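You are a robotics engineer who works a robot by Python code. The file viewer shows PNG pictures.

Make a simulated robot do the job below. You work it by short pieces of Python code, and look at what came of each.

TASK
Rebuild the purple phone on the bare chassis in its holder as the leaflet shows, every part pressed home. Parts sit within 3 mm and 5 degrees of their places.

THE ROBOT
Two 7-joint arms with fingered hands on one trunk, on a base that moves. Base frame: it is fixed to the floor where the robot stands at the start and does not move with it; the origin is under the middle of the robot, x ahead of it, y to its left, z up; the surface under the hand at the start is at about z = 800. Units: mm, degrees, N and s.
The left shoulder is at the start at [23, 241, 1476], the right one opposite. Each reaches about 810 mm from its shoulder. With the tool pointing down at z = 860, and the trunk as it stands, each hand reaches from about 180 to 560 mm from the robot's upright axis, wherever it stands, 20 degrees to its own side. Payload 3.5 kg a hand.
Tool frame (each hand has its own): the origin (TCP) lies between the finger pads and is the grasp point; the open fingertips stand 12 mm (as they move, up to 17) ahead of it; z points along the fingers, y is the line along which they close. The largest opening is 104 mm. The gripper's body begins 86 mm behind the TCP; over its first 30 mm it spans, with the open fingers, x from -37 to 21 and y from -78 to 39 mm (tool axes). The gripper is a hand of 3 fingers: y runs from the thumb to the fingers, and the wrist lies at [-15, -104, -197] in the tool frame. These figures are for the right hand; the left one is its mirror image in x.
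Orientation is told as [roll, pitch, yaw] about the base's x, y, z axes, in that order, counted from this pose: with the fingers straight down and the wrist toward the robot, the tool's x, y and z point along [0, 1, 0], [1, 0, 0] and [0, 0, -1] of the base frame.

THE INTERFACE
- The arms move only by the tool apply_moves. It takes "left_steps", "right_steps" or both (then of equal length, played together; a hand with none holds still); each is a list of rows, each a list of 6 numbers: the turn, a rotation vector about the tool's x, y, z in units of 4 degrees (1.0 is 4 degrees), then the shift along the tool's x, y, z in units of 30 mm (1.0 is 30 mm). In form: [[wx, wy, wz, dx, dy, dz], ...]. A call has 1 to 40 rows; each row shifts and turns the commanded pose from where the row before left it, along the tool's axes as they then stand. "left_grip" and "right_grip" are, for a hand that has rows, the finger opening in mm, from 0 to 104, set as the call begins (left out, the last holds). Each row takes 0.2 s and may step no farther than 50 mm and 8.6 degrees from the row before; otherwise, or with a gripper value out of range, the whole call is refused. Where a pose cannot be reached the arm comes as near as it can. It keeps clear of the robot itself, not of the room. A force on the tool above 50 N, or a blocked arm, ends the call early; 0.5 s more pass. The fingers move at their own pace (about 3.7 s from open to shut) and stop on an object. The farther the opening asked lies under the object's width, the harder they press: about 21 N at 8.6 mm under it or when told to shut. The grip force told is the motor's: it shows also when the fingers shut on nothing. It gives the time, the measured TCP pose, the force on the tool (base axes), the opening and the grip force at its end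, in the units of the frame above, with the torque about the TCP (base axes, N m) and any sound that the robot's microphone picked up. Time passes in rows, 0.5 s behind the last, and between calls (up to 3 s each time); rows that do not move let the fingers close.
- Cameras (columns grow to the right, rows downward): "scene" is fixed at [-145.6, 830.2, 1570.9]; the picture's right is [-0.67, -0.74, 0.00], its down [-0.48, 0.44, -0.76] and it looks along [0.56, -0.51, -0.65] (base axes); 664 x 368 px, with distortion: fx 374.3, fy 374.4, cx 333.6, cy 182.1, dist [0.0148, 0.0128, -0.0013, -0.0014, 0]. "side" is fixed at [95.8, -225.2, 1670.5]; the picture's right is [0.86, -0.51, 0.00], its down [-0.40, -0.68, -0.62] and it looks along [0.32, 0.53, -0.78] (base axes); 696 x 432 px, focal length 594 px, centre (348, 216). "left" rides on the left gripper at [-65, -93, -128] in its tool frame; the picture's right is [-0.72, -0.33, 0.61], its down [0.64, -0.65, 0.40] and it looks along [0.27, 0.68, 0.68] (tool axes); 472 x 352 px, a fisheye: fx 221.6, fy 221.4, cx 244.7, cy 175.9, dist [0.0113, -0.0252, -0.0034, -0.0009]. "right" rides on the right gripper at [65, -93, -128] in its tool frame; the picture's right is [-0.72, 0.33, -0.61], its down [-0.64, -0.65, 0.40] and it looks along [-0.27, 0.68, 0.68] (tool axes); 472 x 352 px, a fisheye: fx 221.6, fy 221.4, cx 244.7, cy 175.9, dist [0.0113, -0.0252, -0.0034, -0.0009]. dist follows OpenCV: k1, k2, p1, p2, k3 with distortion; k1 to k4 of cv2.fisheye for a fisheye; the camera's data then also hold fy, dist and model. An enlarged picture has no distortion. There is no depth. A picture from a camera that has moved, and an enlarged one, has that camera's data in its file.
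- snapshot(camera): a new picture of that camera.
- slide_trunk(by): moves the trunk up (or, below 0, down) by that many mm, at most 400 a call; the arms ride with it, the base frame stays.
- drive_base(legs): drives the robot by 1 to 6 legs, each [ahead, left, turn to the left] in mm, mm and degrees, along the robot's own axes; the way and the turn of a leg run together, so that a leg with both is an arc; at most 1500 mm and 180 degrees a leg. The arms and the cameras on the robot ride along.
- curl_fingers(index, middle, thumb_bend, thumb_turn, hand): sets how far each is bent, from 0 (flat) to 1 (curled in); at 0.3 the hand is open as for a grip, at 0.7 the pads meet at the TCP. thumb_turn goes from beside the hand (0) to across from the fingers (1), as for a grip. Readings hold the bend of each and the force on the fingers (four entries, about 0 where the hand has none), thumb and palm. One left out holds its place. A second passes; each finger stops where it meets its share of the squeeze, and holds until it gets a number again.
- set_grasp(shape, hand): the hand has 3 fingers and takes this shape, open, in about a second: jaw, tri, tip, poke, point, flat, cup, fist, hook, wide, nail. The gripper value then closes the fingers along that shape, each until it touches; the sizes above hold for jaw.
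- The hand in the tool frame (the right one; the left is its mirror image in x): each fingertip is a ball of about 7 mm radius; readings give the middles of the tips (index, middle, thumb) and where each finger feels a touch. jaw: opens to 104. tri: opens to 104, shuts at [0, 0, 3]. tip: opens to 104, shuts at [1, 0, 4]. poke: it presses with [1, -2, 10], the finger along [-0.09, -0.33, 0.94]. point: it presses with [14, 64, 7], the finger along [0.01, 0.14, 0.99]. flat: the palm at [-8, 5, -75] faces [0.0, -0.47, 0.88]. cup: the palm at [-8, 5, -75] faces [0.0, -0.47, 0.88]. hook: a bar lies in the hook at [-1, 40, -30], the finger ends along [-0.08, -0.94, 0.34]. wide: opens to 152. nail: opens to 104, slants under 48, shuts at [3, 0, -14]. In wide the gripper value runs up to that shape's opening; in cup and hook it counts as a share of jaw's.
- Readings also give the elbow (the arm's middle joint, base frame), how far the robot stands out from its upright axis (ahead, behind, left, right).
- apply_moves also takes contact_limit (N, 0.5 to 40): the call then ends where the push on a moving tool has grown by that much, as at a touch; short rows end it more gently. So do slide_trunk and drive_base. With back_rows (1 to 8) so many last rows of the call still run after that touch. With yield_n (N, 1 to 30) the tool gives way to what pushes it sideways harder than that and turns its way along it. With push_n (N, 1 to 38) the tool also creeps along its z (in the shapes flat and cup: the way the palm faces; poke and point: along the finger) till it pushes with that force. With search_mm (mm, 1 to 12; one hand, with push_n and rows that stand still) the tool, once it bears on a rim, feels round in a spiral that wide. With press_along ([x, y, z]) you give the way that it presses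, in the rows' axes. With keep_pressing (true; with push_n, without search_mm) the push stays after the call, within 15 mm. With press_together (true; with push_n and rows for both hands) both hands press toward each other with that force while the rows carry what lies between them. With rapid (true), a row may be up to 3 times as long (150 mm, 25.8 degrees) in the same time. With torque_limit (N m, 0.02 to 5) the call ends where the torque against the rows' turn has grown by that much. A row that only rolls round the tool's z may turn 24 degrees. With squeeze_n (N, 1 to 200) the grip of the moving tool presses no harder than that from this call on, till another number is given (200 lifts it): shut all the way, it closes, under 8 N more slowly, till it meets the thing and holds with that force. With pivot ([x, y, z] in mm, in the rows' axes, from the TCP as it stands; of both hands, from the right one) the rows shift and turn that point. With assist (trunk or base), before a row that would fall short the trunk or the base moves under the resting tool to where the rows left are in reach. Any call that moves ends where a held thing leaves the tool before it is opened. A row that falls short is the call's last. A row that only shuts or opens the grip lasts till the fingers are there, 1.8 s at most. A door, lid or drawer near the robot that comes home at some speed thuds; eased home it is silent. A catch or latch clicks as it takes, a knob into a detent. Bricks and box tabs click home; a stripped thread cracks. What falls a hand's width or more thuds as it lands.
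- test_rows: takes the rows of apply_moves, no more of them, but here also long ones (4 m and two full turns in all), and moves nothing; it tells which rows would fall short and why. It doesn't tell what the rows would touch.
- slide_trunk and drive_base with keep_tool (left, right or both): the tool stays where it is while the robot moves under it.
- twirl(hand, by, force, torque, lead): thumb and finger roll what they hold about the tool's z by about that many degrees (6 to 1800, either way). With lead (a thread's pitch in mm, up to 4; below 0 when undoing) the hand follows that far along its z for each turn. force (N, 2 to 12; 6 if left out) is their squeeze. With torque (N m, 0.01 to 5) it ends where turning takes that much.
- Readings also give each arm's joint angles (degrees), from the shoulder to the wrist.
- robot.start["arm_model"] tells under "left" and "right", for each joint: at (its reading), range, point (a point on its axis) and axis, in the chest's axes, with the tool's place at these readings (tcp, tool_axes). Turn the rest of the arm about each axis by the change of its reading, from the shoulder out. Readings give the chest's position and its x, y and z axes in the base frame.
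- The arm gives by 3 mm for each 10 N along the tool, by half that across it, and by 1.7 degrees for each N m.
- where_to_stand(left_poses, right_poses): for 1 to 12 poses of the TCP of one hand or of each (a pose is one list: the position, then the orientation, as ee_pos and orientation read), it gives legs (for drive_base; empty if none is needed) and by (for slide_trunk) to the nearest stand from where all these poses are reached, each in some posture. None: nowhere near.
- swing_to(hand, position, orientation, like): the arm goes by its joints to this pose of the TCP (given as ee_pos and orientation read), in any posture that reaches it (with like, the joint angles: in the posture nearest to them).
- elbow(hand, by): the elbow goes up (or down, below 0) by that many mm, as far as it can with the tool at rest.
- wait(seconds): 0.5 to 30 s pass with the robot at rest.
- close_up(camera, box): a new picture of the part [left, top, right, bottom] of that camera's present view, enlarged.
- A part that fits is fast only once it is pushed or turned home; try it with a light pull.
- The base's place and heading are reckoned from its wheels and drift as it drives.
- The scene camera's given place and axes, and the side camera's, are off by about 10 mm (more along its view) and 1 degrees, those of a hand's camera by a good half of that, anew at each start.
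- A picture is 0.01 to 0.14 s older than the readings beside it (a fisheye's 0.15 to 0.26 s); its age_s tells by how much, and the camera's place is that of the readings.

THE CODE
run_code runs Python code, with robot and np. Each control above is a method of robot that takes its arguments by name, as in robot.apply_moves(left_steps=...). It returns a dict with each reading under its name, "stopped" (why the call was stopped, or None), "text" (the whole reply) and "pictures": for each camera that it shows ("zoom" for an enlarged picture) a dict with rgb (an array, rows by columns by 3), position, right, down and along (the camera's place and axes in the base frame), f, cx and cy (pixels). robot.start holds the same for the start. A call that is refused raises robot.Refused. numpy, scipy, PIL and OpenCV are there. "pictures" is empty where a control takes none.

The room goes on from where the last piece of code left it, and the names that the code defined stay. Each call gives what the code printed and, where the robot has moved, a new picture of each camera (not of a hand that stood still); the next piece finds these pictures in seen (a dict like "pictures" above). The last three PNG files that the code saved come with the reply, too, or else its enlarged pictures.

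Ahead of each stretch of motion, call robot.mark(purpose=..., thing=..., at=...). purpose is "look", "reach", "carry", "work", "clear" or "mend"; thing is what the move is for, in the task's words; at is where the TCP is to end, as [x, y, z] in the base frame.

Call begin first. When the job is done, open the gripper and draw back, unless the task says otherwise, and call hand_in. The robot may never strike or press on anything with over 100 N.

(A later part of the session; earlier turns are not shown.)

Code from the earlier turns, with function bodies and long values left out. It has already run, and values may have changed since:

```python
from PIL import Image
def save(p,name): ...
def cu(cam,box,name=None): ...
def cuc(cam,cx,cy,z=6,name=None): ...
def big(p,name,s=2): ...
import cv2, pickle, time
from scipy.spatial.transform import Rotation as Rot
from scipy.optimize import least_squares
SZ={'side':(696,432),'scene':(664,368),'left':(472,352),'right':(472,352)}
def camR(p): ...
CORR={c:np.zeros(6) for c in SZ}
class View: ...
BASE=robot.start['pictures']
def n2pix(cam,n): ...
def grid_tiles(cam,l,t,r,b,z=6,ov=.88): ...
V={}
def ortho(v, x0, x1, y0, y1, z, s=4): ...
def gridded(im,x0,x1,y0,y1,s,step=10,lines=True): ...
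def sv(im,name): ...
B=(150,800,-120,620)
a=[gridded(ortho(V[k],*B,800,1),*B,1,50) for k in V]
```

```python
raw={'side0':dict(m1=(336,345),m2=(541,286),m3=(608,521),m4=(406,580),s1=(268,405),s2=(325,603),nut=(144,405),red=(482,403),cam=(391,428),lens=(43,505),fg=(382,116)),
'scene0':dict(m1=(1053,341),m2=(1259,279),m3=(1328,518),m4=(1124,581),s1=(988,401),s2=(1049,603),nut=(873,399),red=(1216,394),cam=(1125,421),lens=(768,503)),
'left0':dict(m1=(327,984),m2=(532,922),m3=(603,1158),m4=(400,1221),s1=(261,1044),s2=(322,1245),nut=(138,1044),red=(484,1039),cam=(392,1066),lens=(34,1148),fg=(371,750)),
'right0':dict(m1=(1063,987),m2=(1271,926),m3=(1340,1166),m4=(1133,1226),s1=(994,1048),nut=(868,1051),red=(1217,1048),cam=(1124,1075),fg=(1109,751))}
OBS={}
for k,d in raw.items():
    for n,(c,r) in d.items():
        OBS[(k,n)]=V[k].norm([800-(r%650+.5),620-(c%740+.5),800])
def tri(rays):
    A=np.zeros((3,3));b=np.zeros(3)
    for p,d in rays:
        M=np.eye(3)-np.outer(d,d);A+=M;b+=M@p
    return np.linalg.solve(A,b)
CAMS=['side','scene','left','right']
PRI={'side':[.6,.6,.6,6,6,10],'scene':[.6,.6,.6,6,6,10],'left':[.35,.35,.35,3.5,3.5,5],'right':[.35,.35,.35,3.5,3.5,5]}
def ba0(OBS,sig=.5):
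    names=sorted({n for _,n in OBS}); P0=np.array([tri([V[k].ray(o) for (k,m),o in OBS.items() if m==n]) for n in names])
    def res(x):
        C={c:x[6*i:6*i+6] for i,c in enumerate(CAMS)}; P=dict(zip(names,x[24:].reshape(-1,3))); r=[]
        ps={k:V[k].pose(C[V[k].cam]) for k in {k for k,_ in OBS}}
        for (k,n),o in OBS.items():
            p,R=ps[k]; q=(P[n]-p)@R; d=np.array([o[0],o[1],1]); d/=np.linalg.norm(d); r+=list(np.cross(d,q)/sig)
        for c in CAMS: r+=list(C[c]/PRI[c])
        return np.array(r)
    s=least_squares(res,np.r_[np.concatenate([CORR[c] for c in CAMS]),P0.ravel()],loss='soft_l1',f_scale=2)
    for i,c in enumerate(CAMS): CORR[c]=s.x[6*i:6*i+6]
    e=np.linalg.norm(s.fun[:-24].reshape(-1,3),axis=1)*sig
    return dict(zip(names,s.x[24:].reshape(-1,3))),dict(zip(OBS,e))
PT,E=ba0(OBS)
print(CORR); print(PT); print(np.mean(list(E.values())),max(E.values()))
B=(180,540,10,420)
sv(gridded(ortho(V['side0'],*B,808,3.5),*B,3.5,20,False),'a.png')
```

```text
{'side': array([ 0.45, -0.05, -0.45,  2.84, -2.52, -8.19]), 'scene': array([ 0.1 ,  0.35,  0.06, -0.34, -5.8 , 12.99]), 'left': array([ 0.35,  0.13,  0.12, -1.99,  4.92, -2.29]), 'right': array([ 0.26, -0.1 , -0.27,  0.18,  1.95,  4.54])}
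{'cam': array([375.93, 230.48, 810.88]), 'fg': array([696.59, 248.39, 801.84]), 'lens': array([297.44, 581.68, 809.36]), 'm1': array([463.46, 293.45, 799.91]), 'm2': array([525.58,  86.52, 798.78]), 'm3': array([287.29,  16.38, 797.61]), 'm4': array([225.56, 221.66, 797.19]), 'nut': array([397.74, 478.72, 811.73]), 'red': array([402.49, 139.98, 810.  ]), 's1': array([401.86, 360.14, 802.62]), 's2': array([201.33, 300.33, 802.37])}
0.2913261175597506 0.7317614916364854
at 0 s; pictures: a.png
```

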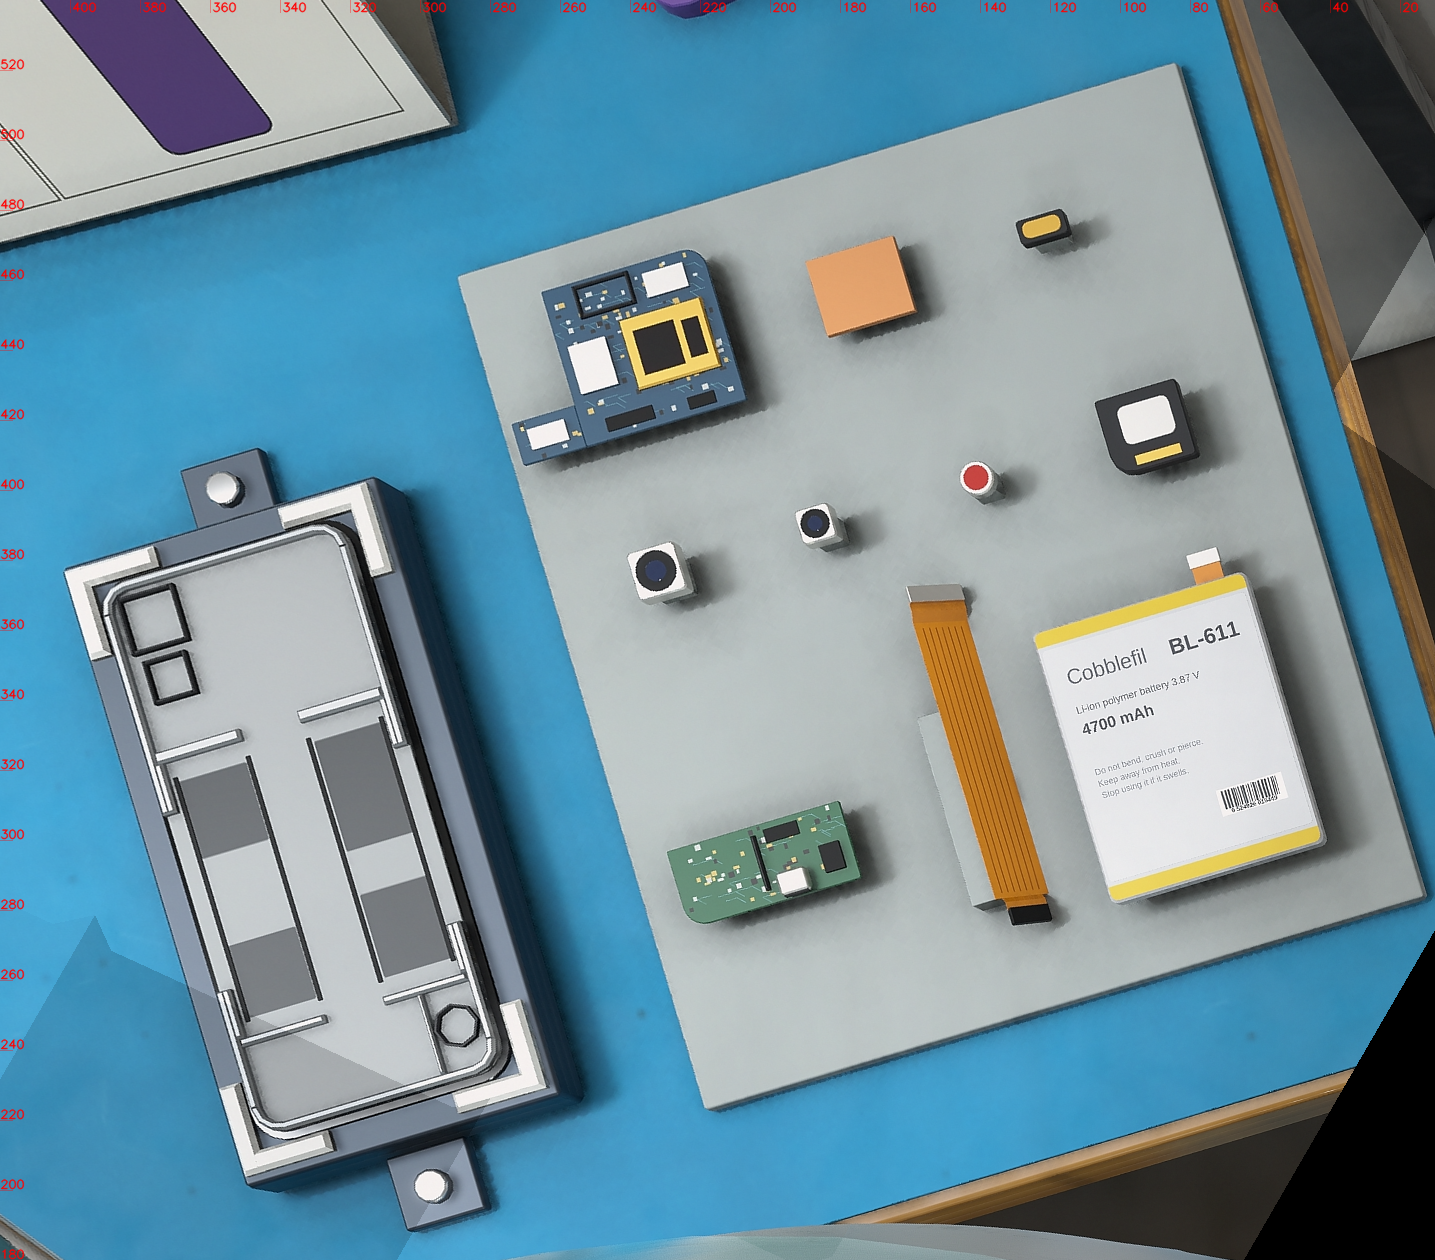

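```python
def patch(v,c,hw,s,ang=0,hh=None):
    hh=hw if hh is None else hh
    a=np.radians(ang); eu=np.array([np.cos(a),np.sin(a),0]); ev=np.array([-np.sin(a),np.cos(a),0])
    U=hh-(np.arange(int(round(2*hh*s)))+.5)/s; Vv=hw-(np.arange(int(round(2*hw*s)))+.5)/s
    P=np.asarray(c,float)+U[:,None,None]*eu+Vv[None,:,None]*ev
    return v.sample(P)
def gm(im,sg=1.5):
    g=cv2.GaussianBlur(im.astype(np.float32),(0,0),sg)
    return np.sqrt(np.sqrt((cv2.Sobel(g,-1,1,0)**2+cv2.Sobel(g,-1,0,1)**2).sum(-1))+8)
def peak(r):
    _,m,_,(x,y)=cv2.minMaxLoc(r)
    if 0<x<r.shape[1]-1 and 0<y<r.shape[0]-1:
        dx=(r[y,x-1]-r[y,x+1])/(2*(r[y,x-1]-2*r[y,x]+r[y,x+1])); dy=(r[y-1,x]-r[y+1,x])/(2*(r[y-1,x]-2*r[y,x]+r[y+1,x]))
        return x+dx,y+dy,m
    return x,y,0
def match(vr,v,c,hw=6,sr=3,s=6,c2=None):
    c2=c if c2 is None else c2
    a=patch(vr,c,hw,s); b=patch(v,c2,hw+sr,s)
    if (b.sum(-1)==0).mean()>.02: return None,0
    r=cv2.matchTemplate(gm(b),gm(a),cv2.TM_CCOEFF_NORMED); x,y,m=peak(r)
    return np.asarray(c2,float)+[-(y/s-sr),-(x/s-sr),0],m
def px(c,r,z):  # from last ortho
    return V['side0'].onz(V['side0'].norm([540-r/3.5,420-c/3.5,808]),z)
F=dict(PT); 
F.update(b1=px(1105,667,809),b2=px(1203,638,809),b3=px(1118,718,809),b4=px(1250,793,809),g1=px(708,876,806),g2=px(782,830,807),g3=px(832,856,807),
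 mb1=px(547,434,808),mb2=px(592,365,808),mb3=px(675,343,808),mb4=px(664,279,808),mb5=px(630,418,807),mb6=px(702,399,807),cu=px(861,286,807),ear=px(1041,225,810),spk=px(1146,422,810),cam2=px(815,522,811),
 c1=px(205,858,815),c2=px(270,840,815),c3=px(345,851,815),c4=px(410,832,815),c5=px(360,893,815),c6=px(424,875,815),c7=px(231,945,815),c8=px(296,927,815),oct=px(459,1025,816),sq1=px(154,620,816),sq2=px(170,678,816))
def s0(c,r,z):
    v=View('side',V['side0'].tiles); n=v.norm([800-r,620-c,800],np.zeros(6)); return V['side0'].onz(n,z)
F.update(nut2=s0(50,420,812),lens2=s0(48,521,809),fl=s0(77,495,809),fr1=s0(403,248,802),fr2=s0(382,220,802),fr3=s0(419,224,802))
HW={'cu':16,'fg':14,'nut':14,'nut2':14,'lens':10,'lens2':8,'fl':12,'spk':11,'sq1':10,'sq2':8,'oct':8,'mb2':10,'mb3':12,'mb4':8,'mb1':8,'mb5':9,'b1':10,'b2':10,'b3':10,'b4':11,'fr1':12}
for it in range(3):
    OBS={}
    for n,c in F.items():
        o={}
        for k in ['scene0','left0','right0']:
            q,m=match(V['side0'],V[k],c,HW.get(n,6))
            if m>.6: o[(k,n)]=V[k].norm(q)
        if o: OBS.update(o); OBS[('side0',n)]=V['side0'].norm(c)
    PT,E=ba0(OBS,.15); F.update(PT)
    print(len(OBS),np.mean(list(E.values())),max(E.values()))
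print(CORR)
for n in PT: print(n,PT[n],[round(e,2) for (k,m),e in E.items() if m==n])
```

```text
166 0.06169549320965828 0.2988205143563402
168 0.05987767630875147 0.33027220144627195
168 0.05734689910336178 0.34313939961862316
{'side': array([ 0.56, -0.13, -0.49,  3.21, -1.14, -4.48]), 'scene': array([ 0.16,  0.32,  0.1 ,  1.46, -6.39, 15.91]), 'left': array([ 0.6 ,  0.1 ,  0.04, -1.64,  6.55, -2.6 ]), 'right': array([ 0.02, -0.19, -0.27,  0.7 ,  0.54,  3.95])}
b1 [347.62 103.81 814.03] [np.float64(0.06), np.float64(0.06), np.float64(0.08), np.float64(0.04)]
b2 [355.85  76.11 814.05] [np.float64(0.08), np.float64(0.04), np.float64(0.08), np.float64(0.05)]
b3 [333.23 100.13 813.98] [np.float64(0.08), np.float64(0.05), np.float64(0.08), np.float64(0.04)]
b4 [312.12  62.78 813.8 ] [np.float64(0.05), np.float64(0.02), np.float64(0.05), np.float64(0.05)]
c1 [293.2  356.99 816.21] [np.float64(0.04), np.float64(0.05), np.float64(0.08)]
c2 [298.31 338.65 816.18] [np.float64(0.05), np.float64(0.05), np.float64(0.03), np.float64(0.06)]
c3 [295.13 317.48 816.11] [np.float64(0.05), np.float64(0.03), np.float64(0.04), np.float64(0.04)]
c4 [300.47 299.19 816.09] [np.float64(0.03), np.float64(0.03), np.float64(0.03), np.float64(0.03)]
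c5 [283.08 313.2  815.98] [np.float64(0.04), np.float64(0.07), np.float64(0.08), np.float64(0.02)]
c6 [288.14 295.05 816.03] [np.float64(0.06), np.float64(0.06), np.float64(0.15), np.float64(0.06)]
c7 [268.53 349.62 816.06] [np.float64(0.05), np.float64(0.08), np.float64(0.04)]
c8 [273.57 331.29 816.09] [np.float64(0.01), np.float64(0.03), np.float64(0.02)]
cam [374.43 229.88 814.62] [np.float64(0.04), np.float64(0.02), np.float64(0.02), np.float64(0.04)]
cam2 [388.37 185.62 814.65] [np.float64(0.04), np.float64(0.06), np.float64(0.03), np.float64(0.03)]
cu [456.64 174.5  810.37] [np.float64(0.08), np.float64(0.12), np.float64(0.05), np.float64(0.09)]
ear [472.9  122.21 813.15] [np.float64(0.02), np.float64(0.02), np.float64(0.06), np.float64(0.05)]
fg [691.58 247.17 807.53] [np.float64(0.09), np.float64(0.07), np.float64(0.03)]
fl [306.85 546.07 812.49] [np.float64(0.03), np.float64(0.14), np.float64(0.12)]
fr1 [559.08 225.07 807.03] [np.float64(0.01), np.float64(0.06), np.float64(0.09), np.float64(0.02)]
fr2 [587.13 246.47 807.22] [np.float64(0.02), np.float64(0.02), np.float64(0.05), np.float64(0.02)]
fr3 [583.41 209.2  807.01] [np.float64(0.02), np.float64(0.09), np.float64(0.14), np.float64(0.03)]
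g1 [289.23 217.72 810.7 ] [np.float64(0.01), np.float64(0.0), np.float64(0.0), np.float64(0.01)]
g2 [302.34 196.58 810.81] [np.float64(0.06), np.float64(0.02), np.float64(0.1), np.float64(0.03)]
g3 [294.84 182.32 810.92] [np.float64(0.02), np.float64(0.04), np.float64(0.03), np.float64(0.01)]
lens [296.38 579.56 812.33] [np.float64(0.01), np.float64(0.07), np.float64(0.06)]
lens2 [280.82 574.5  812.26] [np.float64(0.01), np.float64(0.06), np.float64(0.06)]
m1 [461.79 293.3  802.96] [np.float64(0.03), np.float64(0.08), np.float64(0.03), np.float64(0.04)]
m2 [522.9   86.85 802.85] [np.float64(0.05), np.float64(0.06), np.float64(0.11), np.float64(0.09)]
m3 [286.69  16.79 801.52] [np.float64(0.24), np.float64(0.1), np.float64(0.22), np.float64(0.12)]
m4 [225.18 220.53 801.89] [np.float64(0.05), np.float64(0.08), np.float64(0.1), np.float64(0.01)]
mb1 [414.34 263.06 811.9 ] [np.float64(0.07), np.float64(0.08), np.float64(0.07), np.float64(0.04)]
mb2 [433.8  250.21 812.26] [np.float64(0.01), np.float64(0.06), np.float64(0.03), np.float64(0.06)]
mb3 [439.91 226.52 812.57] [np.float64(0.04), np.float64(0.05), np.float64(0.04), np.float64(0.06)]
mb4 [458.19 229.86 812.09] [np.float64(0.01), np.float64(0.05), np.float64(0.03), np.float64(0.04)]
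mb5 [419.05 239.89 811.45] [np.float64(0.07), np.float64(0.09), np.float64(0.04), np.float64(0.07)]
mb6 [424.48 219.47 811.41] [np.float64(0.09), np.float64(0.08), np.float64(0.07), np.float64(0.07)]
nut [396.31 477.54 814.72] [np.float64(0.03), np.float64(0.07), np.float64(0.06), np.float64(0.04)]
nut2 [381.17 571.91 814.71] [np.float64(0.03), np.float64(0.03)]
oct [245.82 285.01 816.05] [np.float64(0.04), np.float64(0.03), np.float64(0.11), np.float64(0.08)]
red [401.3  140.36 813.14] [np.float64(0.34), np.float64(0.15), np.float64(0.09), np.float64(0.05)]
s1 [400.41 359.26 805.93] [np.float64(0.05), np.float64(0.02), np.float64(0.02)]
s2 [201.3  299.89 804.87] [np.float64(0.01), np.float64(0.01)]
spk [417.15  92.52 813.32] [np.float64(0.05), np.float64(0.02), np.float64(0.06), np.float64(0.03)]
sq1 [359.95 370.79 816.94] [np.float64(0.06), np.float64(0.16), np.float64(0.07), np.float64(0.05)]
sq2 [343.68 366.2  816.85] [np.float64(0.08), np.float64(0.22), np.float64(0.08), np.float64(0.08)]
at 0 s; pictures: none, as the robot has not moved
```

```python
LEV=[['s1','s2'],['m1','m2','m4'],['b1','b2','b3','b4'],['c%d'%i for i in range(1,9)],['nut','nut2'],['fg','fr1','fr2'],['lens','lens2','fl']]
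def ba1(OBS,sig=.1):
    names=sorted({n for _,n in OBS}); P0=np.array([tri([V[k].ray(o) for (k,m),o in OBS.items() if m==n]) for n in names])
    def res(x):
        C={c:x[6*i:6*i+6] for i,c in enumerate(CAMS)}; P=dict(zip(names,x[24:].reshape(-1,3))); r=[]
        ps={k:V[k].pose(C[V[k].cam]) for k in {k for k,_ in OBS}}
        for (k,n),o in OBS.items():
            p,R=ps[k]; q=(P[n]-p)@R; d=np.array([o[0],o[1],1]); d/=np.linalg.norm(d); r+=list(np.cross(d,q)/sig)
        for c in CAMS: r+=list(C[c]/PRI[c])
        for g in LEV:
            z=np.array([P[n][2] for n in g]); r+=list((z-z.mean())/.07)
        return np.array(r)
    s=least_squares(res,np.r_[np.concatenate([CORR[c] for c in CAMS]),P0.ravel()],loss='soft_l1',f_scale=2)
    for i,c in enumerate(CAMS): CORR[c]=s.x[6*i:6*i+6]
    return dict(zip(names,s.x[24:].reshape(-1,3)))
PT=ba1(OBS)
print(CORR)
for n in PT: print(n,PT[n],end='; ')
d=PT['s1']-PT['s2']; ANG=np.degrees(np.arctan2(d[1],d[0])); C0=(PT['s1']+PT['s2'])/2; print(ANG,C0,np.linalg.norm(d))
def show(v,c,hw,hh,s,ang,step=10,lines=False):
    im=patch(v,c,hw,s,ang,hh); return gridded(im,-hh,hh,-hw,hw,s,step,lines)
zc=PT['c3'][2]
sv(np.hstack([show(V[k],[C0[0],C0[1],zc],48,95,7,ANG,10,True) for k in ['side0','left0']]),'a.png')
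```

```text
{'side': array([ 0.36, -0.26, -0.4 ,  3.76, -3.16, -2.69]), 'scene': array([ 0.05,  0.45, -0.07,  1.7 , -8.06, 18.52]), 'left': array([ 0.46,  0.3 ,  0.03, -1.39,  6.13, -3.21]), 'right': array([-0.17, -0.29, -0.4 ,  0.08,  1.  ,  3.83])}
b1 [344.98 103.3  815.75]; b2 [353.19  75.71 815.75]; b3 [330.65  99.63 815.75]; b4 [309.62  62.43 815.74]; c1 [290.75 355.48 817.71]; c2 [295.84 337.22 817.71]; c3 [292.67 316.13 817.7 ]; c4 [297.98 297.91 817.7 ]; c5 [280.65 311.87 817.68]; c6 [285.7  293.79 817.7 ]; c7 [266.17 348.14 817.7 ]; c8 [271.2  329.89 817.71]; cam [371.67 228.89 816.03]; cam2 [385.56 184.8  816.07]; cu [453.55 173.73 811.56]; ear [469.77 121.65 814.34]; fg [687.49 246.13 807.76]; fl [304.31 543.84 813.62]; fr1 [555.56 224.11 807.76]; fr2 [583.51 245.43 807.77]; fr3 [579.8  208.31 807.66]; g1 [286.78 216.75 812.48]; g2 [299.85 195.7  812.58]; g3 [292.38 181.49 812.74]; lens [293.84 577.16 813.58]; lens2 [278.34 572.12 813.58]; m1 [458.63 292.05 803.96]; m2 [519.52  86.42 803.96]; m3 [284.25  16.59 803.67]; m4 [222.95 219.53 803.96]; mb1 [411.41 261.94 813.11]; mb2 [430.8  249.14 813.41]; mb3 [436.88 225.54 813.73]; mb4 [455.09 228.87 813.18]; mb5 [416.09 238.85 812.69]; mb6 [421.51 218.52 812.65]; nut [393.43 475.58 815.64]; nut2 [378.3  569.57 815.62]; oct [243.56 283.78 817.89]; red [398.43 139.71 814.61]; s1 [397.51 357.77 807.02]; s2 [199.16 298.55 807.  ]; spk [414.24  92.06 814.78]; sq1 [357.23 369.25 818.19]; sq2 [341.02 364.68 818.18]; 16.62344909283911 [298.33 328.16 807.01] 207.00325165090723
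at 0 s; pictures: a.png
```

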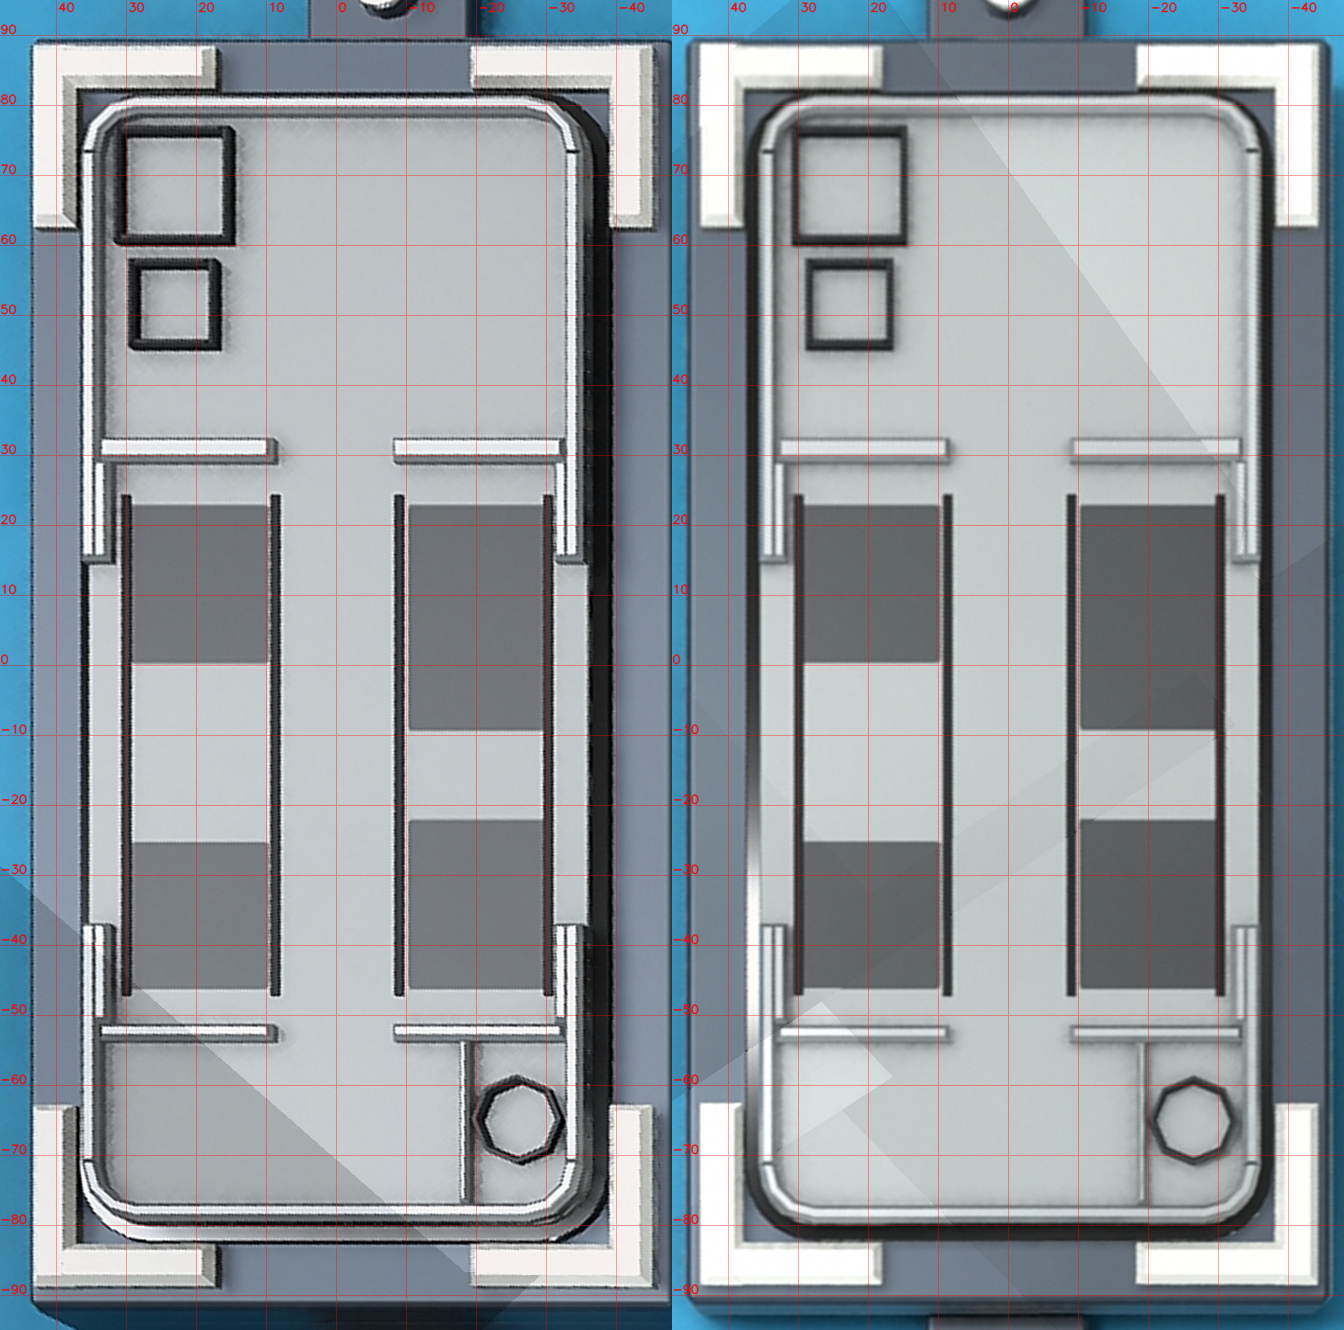

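```python
def Rz(a): return Rot.from_euler('z',a,degrees=True).as_matrix()
ZF=zc
def W2B(w): return np.array([C0[0],C0[1],ZF])+np.asarray(w,float)@Rz(ANG).T
def B2W(b): return (np.asarray(b,float)-[C0[0],C0[1],ZF])@Rz(ANG)
def showW(v,u,vv,h,hw,hh,s,step=5,lines=True):
    im=patch(v,W2B([u,vv,h]),hw,s,ANG,hh); return gridded(im,u-hh,u+hh,vv-hw,vv+hw,s,step,lines)
for n in PT: print(n,B2W(PT[n]),end='; ')
sv(np.vstack([np.hstack([showW(V[k],105,-122,-5.6,38,30,10) for k in ['side0','left0']]),np.hstack([showW(V[k],-44,-118,-5.6,38,20,10) for k in ['side0','left0']])]),'a.png')
L=[('cu',16),('ear',16),('spk',16),('cam',16),('cam2',16),('red',16)]
rows=[]
for k in ['side0','left0','scene0']:
    rows.append(np.hstack([showW(V[k],*B2W(PT[n]),16,16,14) for n,_ in L[:3]]))
sv(np.vstack(rows),'b.png')
rows=[]
for k in ['side0','left0','scene0']:
    rows.append(np.hstack([showW(V[k],*B2W(PT[n]),16,16,14) for n,_ in L[3:]]))
sv(np.vstack(rows),'c.png')
```

```text
b1 [ -19.63 -228.81   -1.95]; b2 [ -19.66 -257.6    -1.95]; b3 [ -34.41 -228.23   -1.95]; b4 [ -65.21 -257.86   -1.96]; c1 [ 0.55 28.35  0.01]; c2 [0.2  9.39 0.01]; c3 [-8.87 -9.91  0.  ]; c4 [ -8.99 -28.89  -0.  ]; c5 [-21.6  -10.56  -0.02]; c6 [-21.94 -29.32  -0.  ]; c7 [-25.11  28.35   0.  ]; c8 [-25.51   9.42   0.01]; cam [  41.87 -116.11   -1.67]; cam2 [  42.57 -162.33   -1.63]; cu [ 104.55 -192.38   -6.14]; ear [ 105.19 -246.93   -3.36]; fg [ 349.42 -189.94   -9.95]; fl [ 67.43 204.95  -4.08]; fr1 [ 216.71 -173.29   -9.94]; fr2 [ 249.59 -160.86   -9.93]; fr3 [ 235.42 -195.37  -10.04]; g1 [ -42.94 -103.46   -5.22]; g2 [ -36.44 -127.36   -5.12]; g3 [ -47.66 -138.84   -4.96]; lens [ 66.93 239.88  -4.12]; lens2 [ 50.64 239.48  -4.12]; m1 [143.26 -80.46 -13.74]; m2 [ 142.79 -294.92  -13.75]; m3 [-102.63 -294.53  -14.03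]; m4 [-103.31  -82.53  -13.74]; mb1 [ 89.4  -95.8   -4.59]; mb2 [ 104.32 -113.61   -4.29]; mb3 [ 103.4  -137.97   -3.97]; mb4 [ 121.8  -139.99   -4.52]; mb5 [  87.29 -119.27   -5.01]; mb6 [  86.66 -140.3    -5.05]; nut [133.3  114.05  -2.06]; nut2 [145.69 208.44  -2.08]; oct [-65.18 -26.86   0.18]; red [  42.   -209.22   -3.09]; s1 [103.5    0.   -10.69]; s2 [-103.5    0.   -10.7]; spk [  43.52 -259.4    -2.93]; sq1 [68.19 22.51  0.48]; sq2 [51.35 22.77  0.47];
at 0 s; pictures: a.png, b.png, c.png
```

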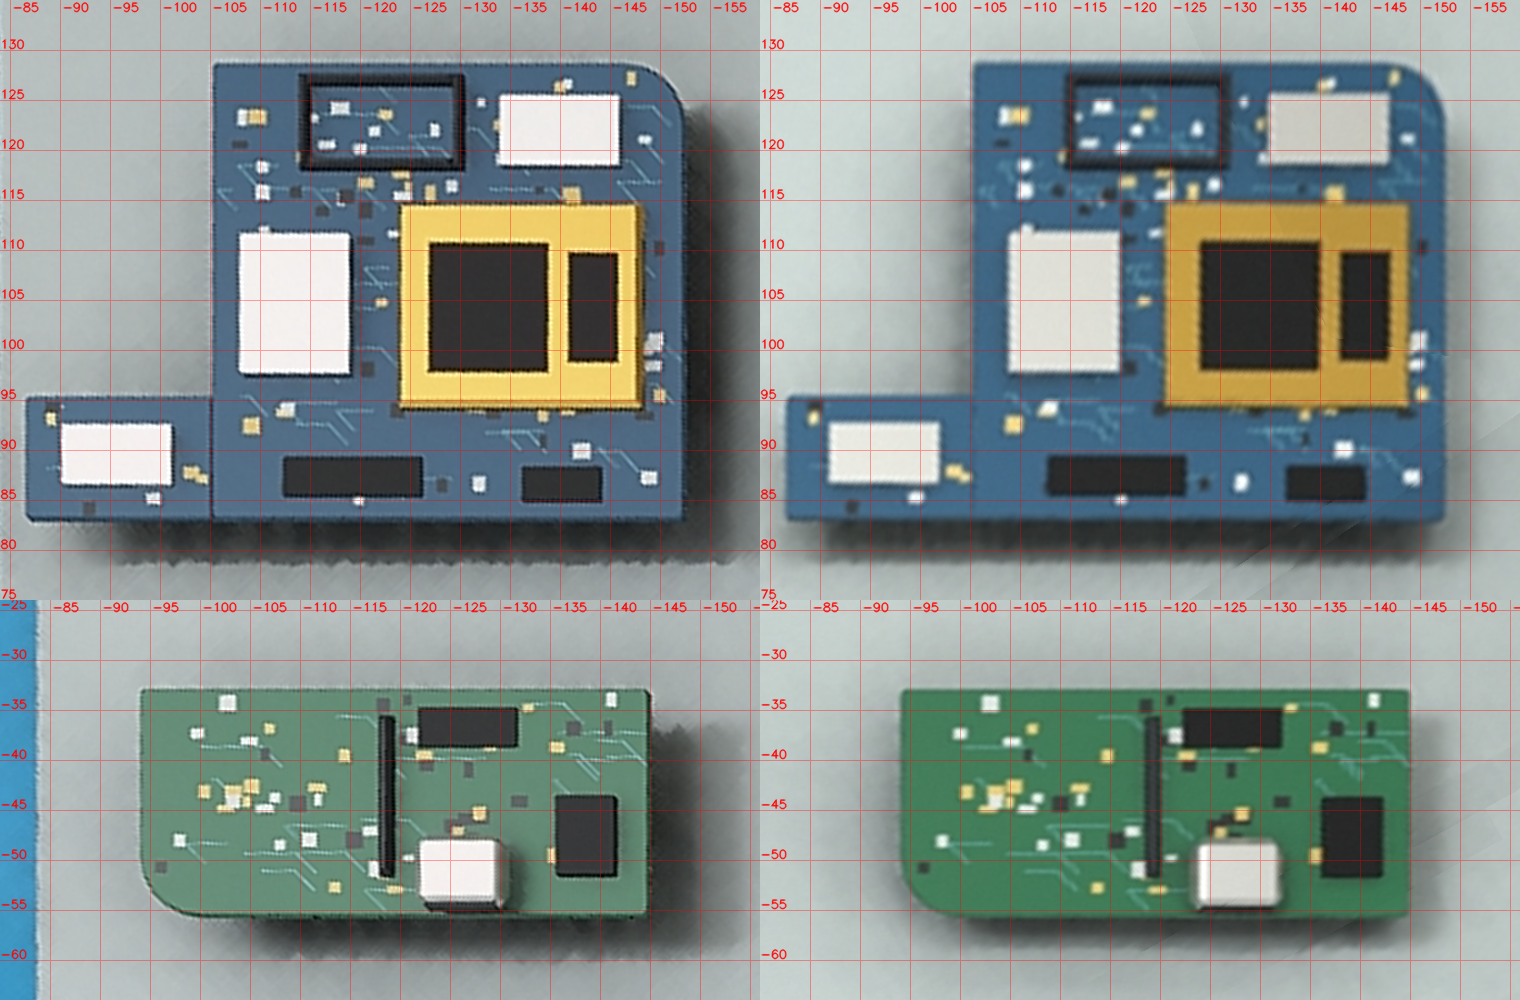

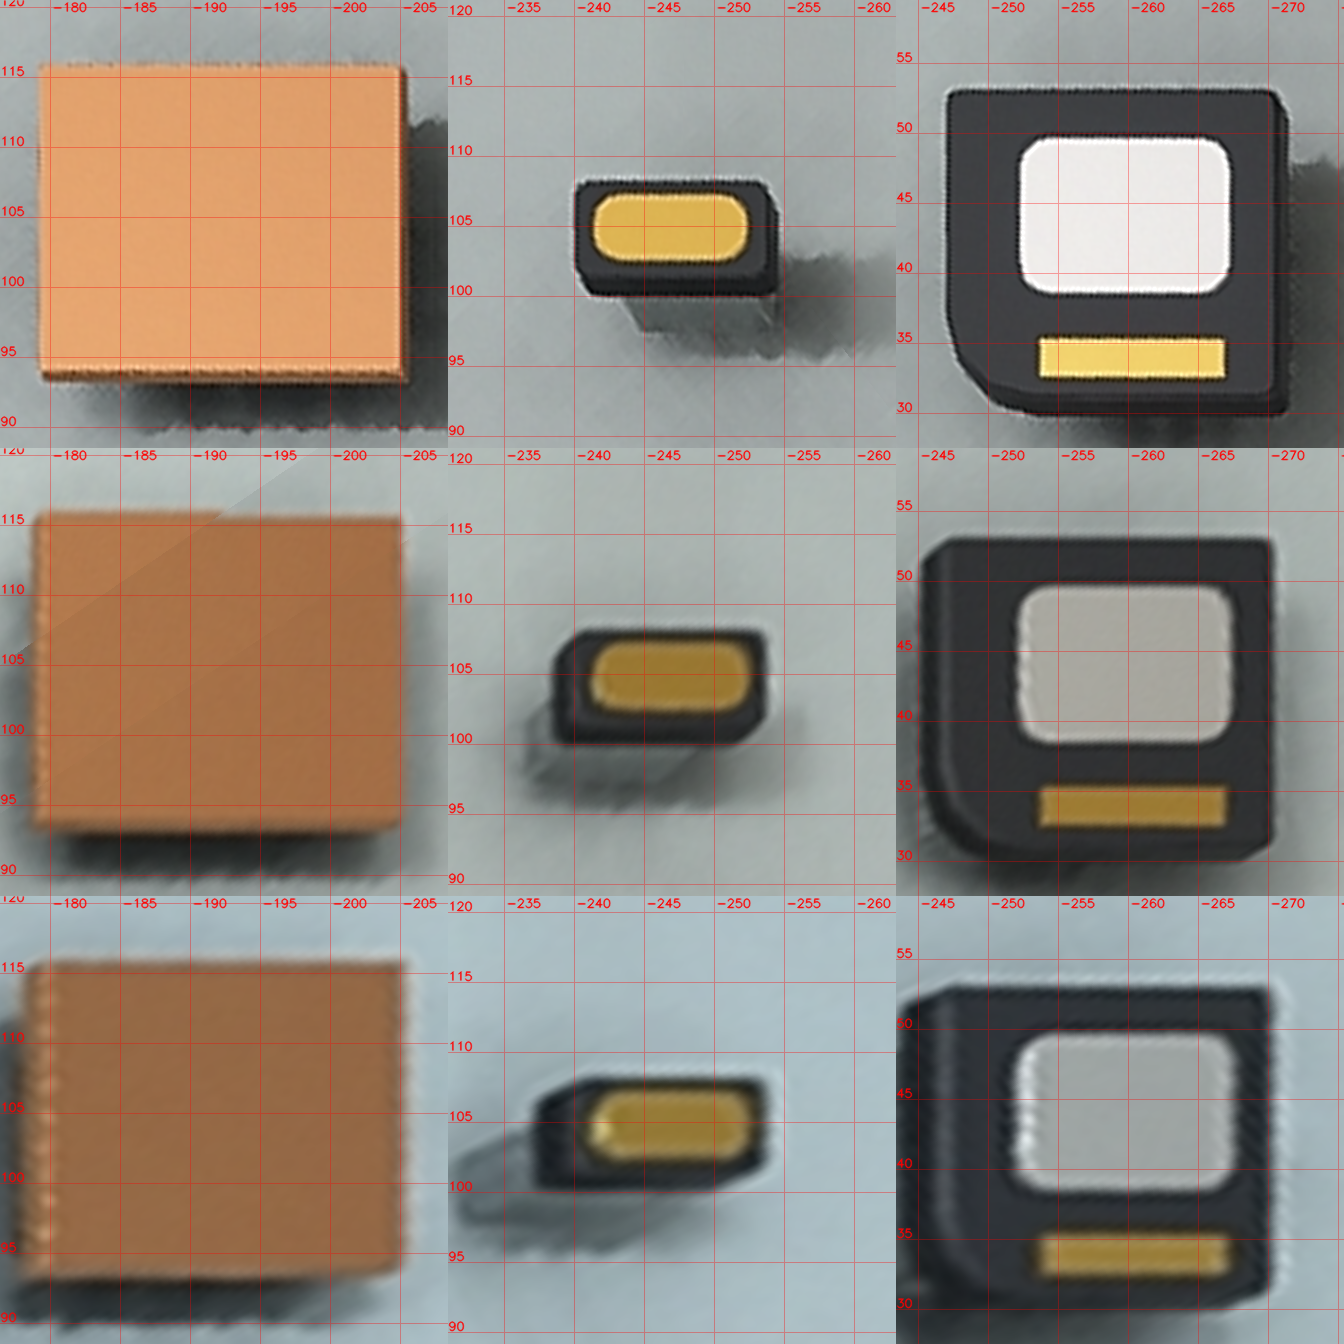

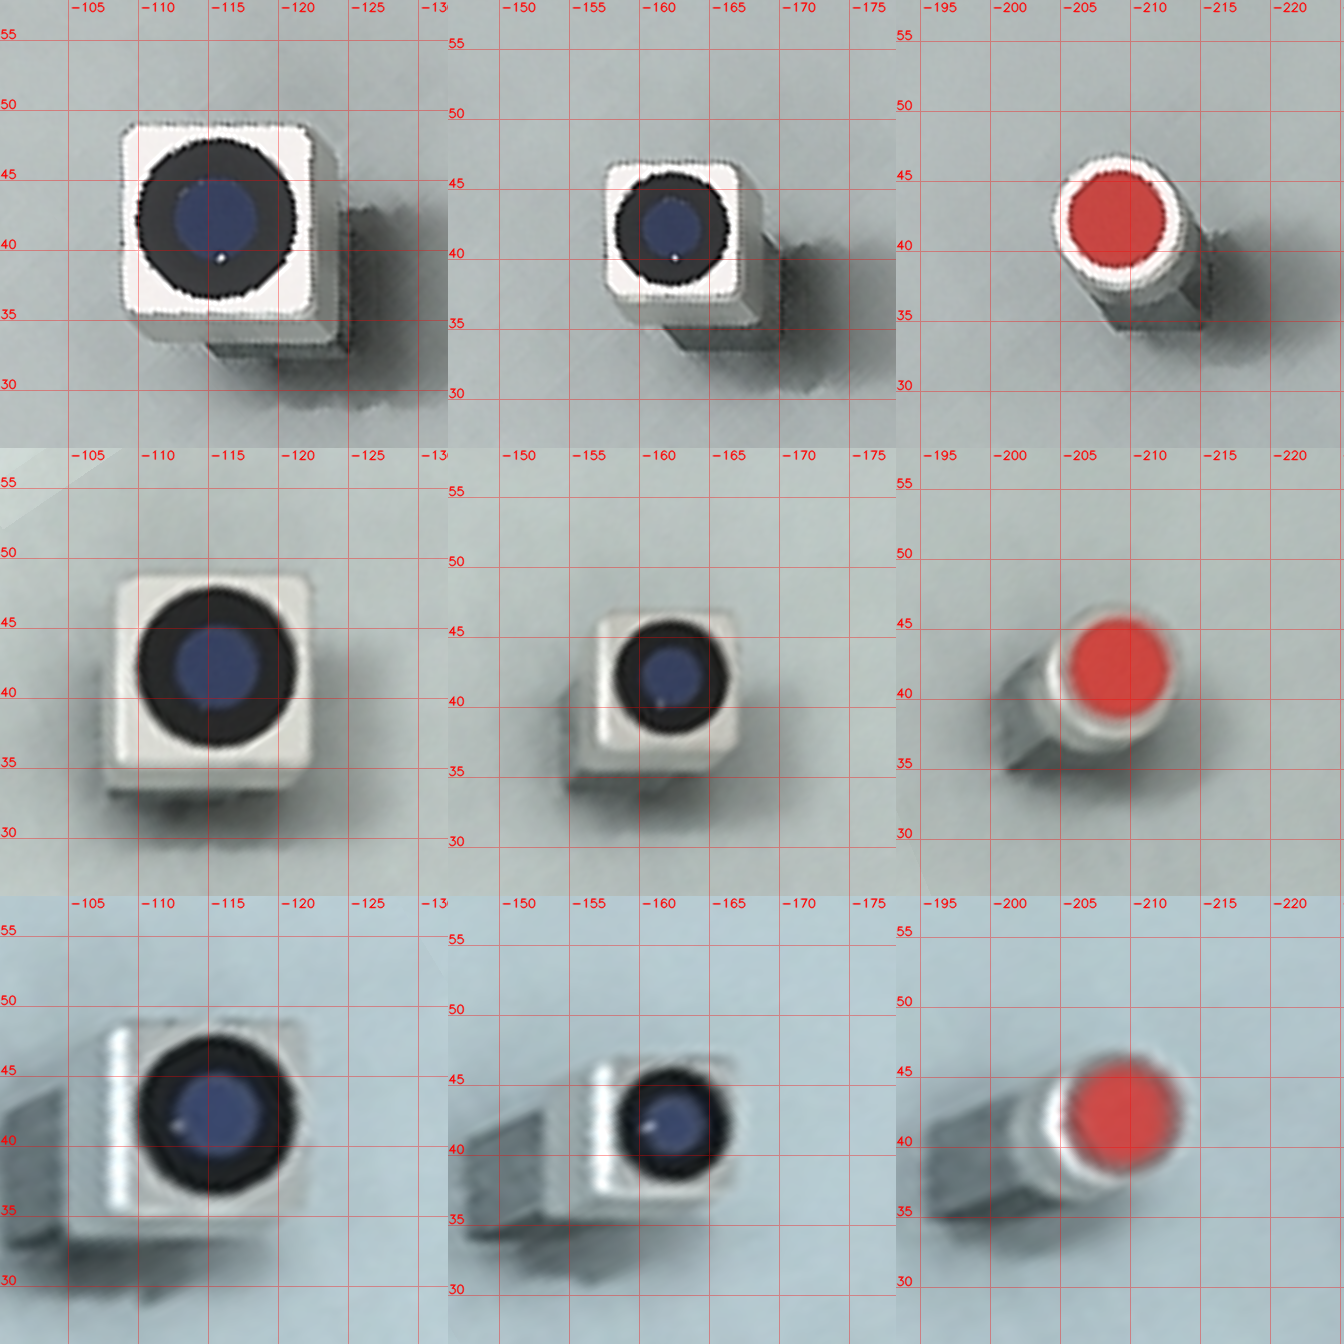

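```python
sv(np.hstack([showW(V[k],-30,-185,-9,18,58,10) for k in ['side0','left0','right0','scene0']]),'a.png')
sv(np.hstack([showW(V[k],-40,-246,-1.95,38,52,9) for k in ['side0','left0']]),'b.png')
sv(np.hstack([showW(V['side0'],283,-180,-9.95,55,95,6,10),showW(V['right0'],283,-180,-9.95,55,95,6,10),showW(V['scene0'],0,216,-4.1,45,95,6,10)]),'c.png')
for k in V: print(k,B2W(V[k].pose()[0]))
```

```text
side0 [-349.22 -474.5   856.87]
scene0 [-273.25  590.64  747.24]
left0 [-140.03   10.49  436.06]
right0 [  14.97 -203.17  524.75]
at 0 s; pictures: a.png, b.png, c.png
```

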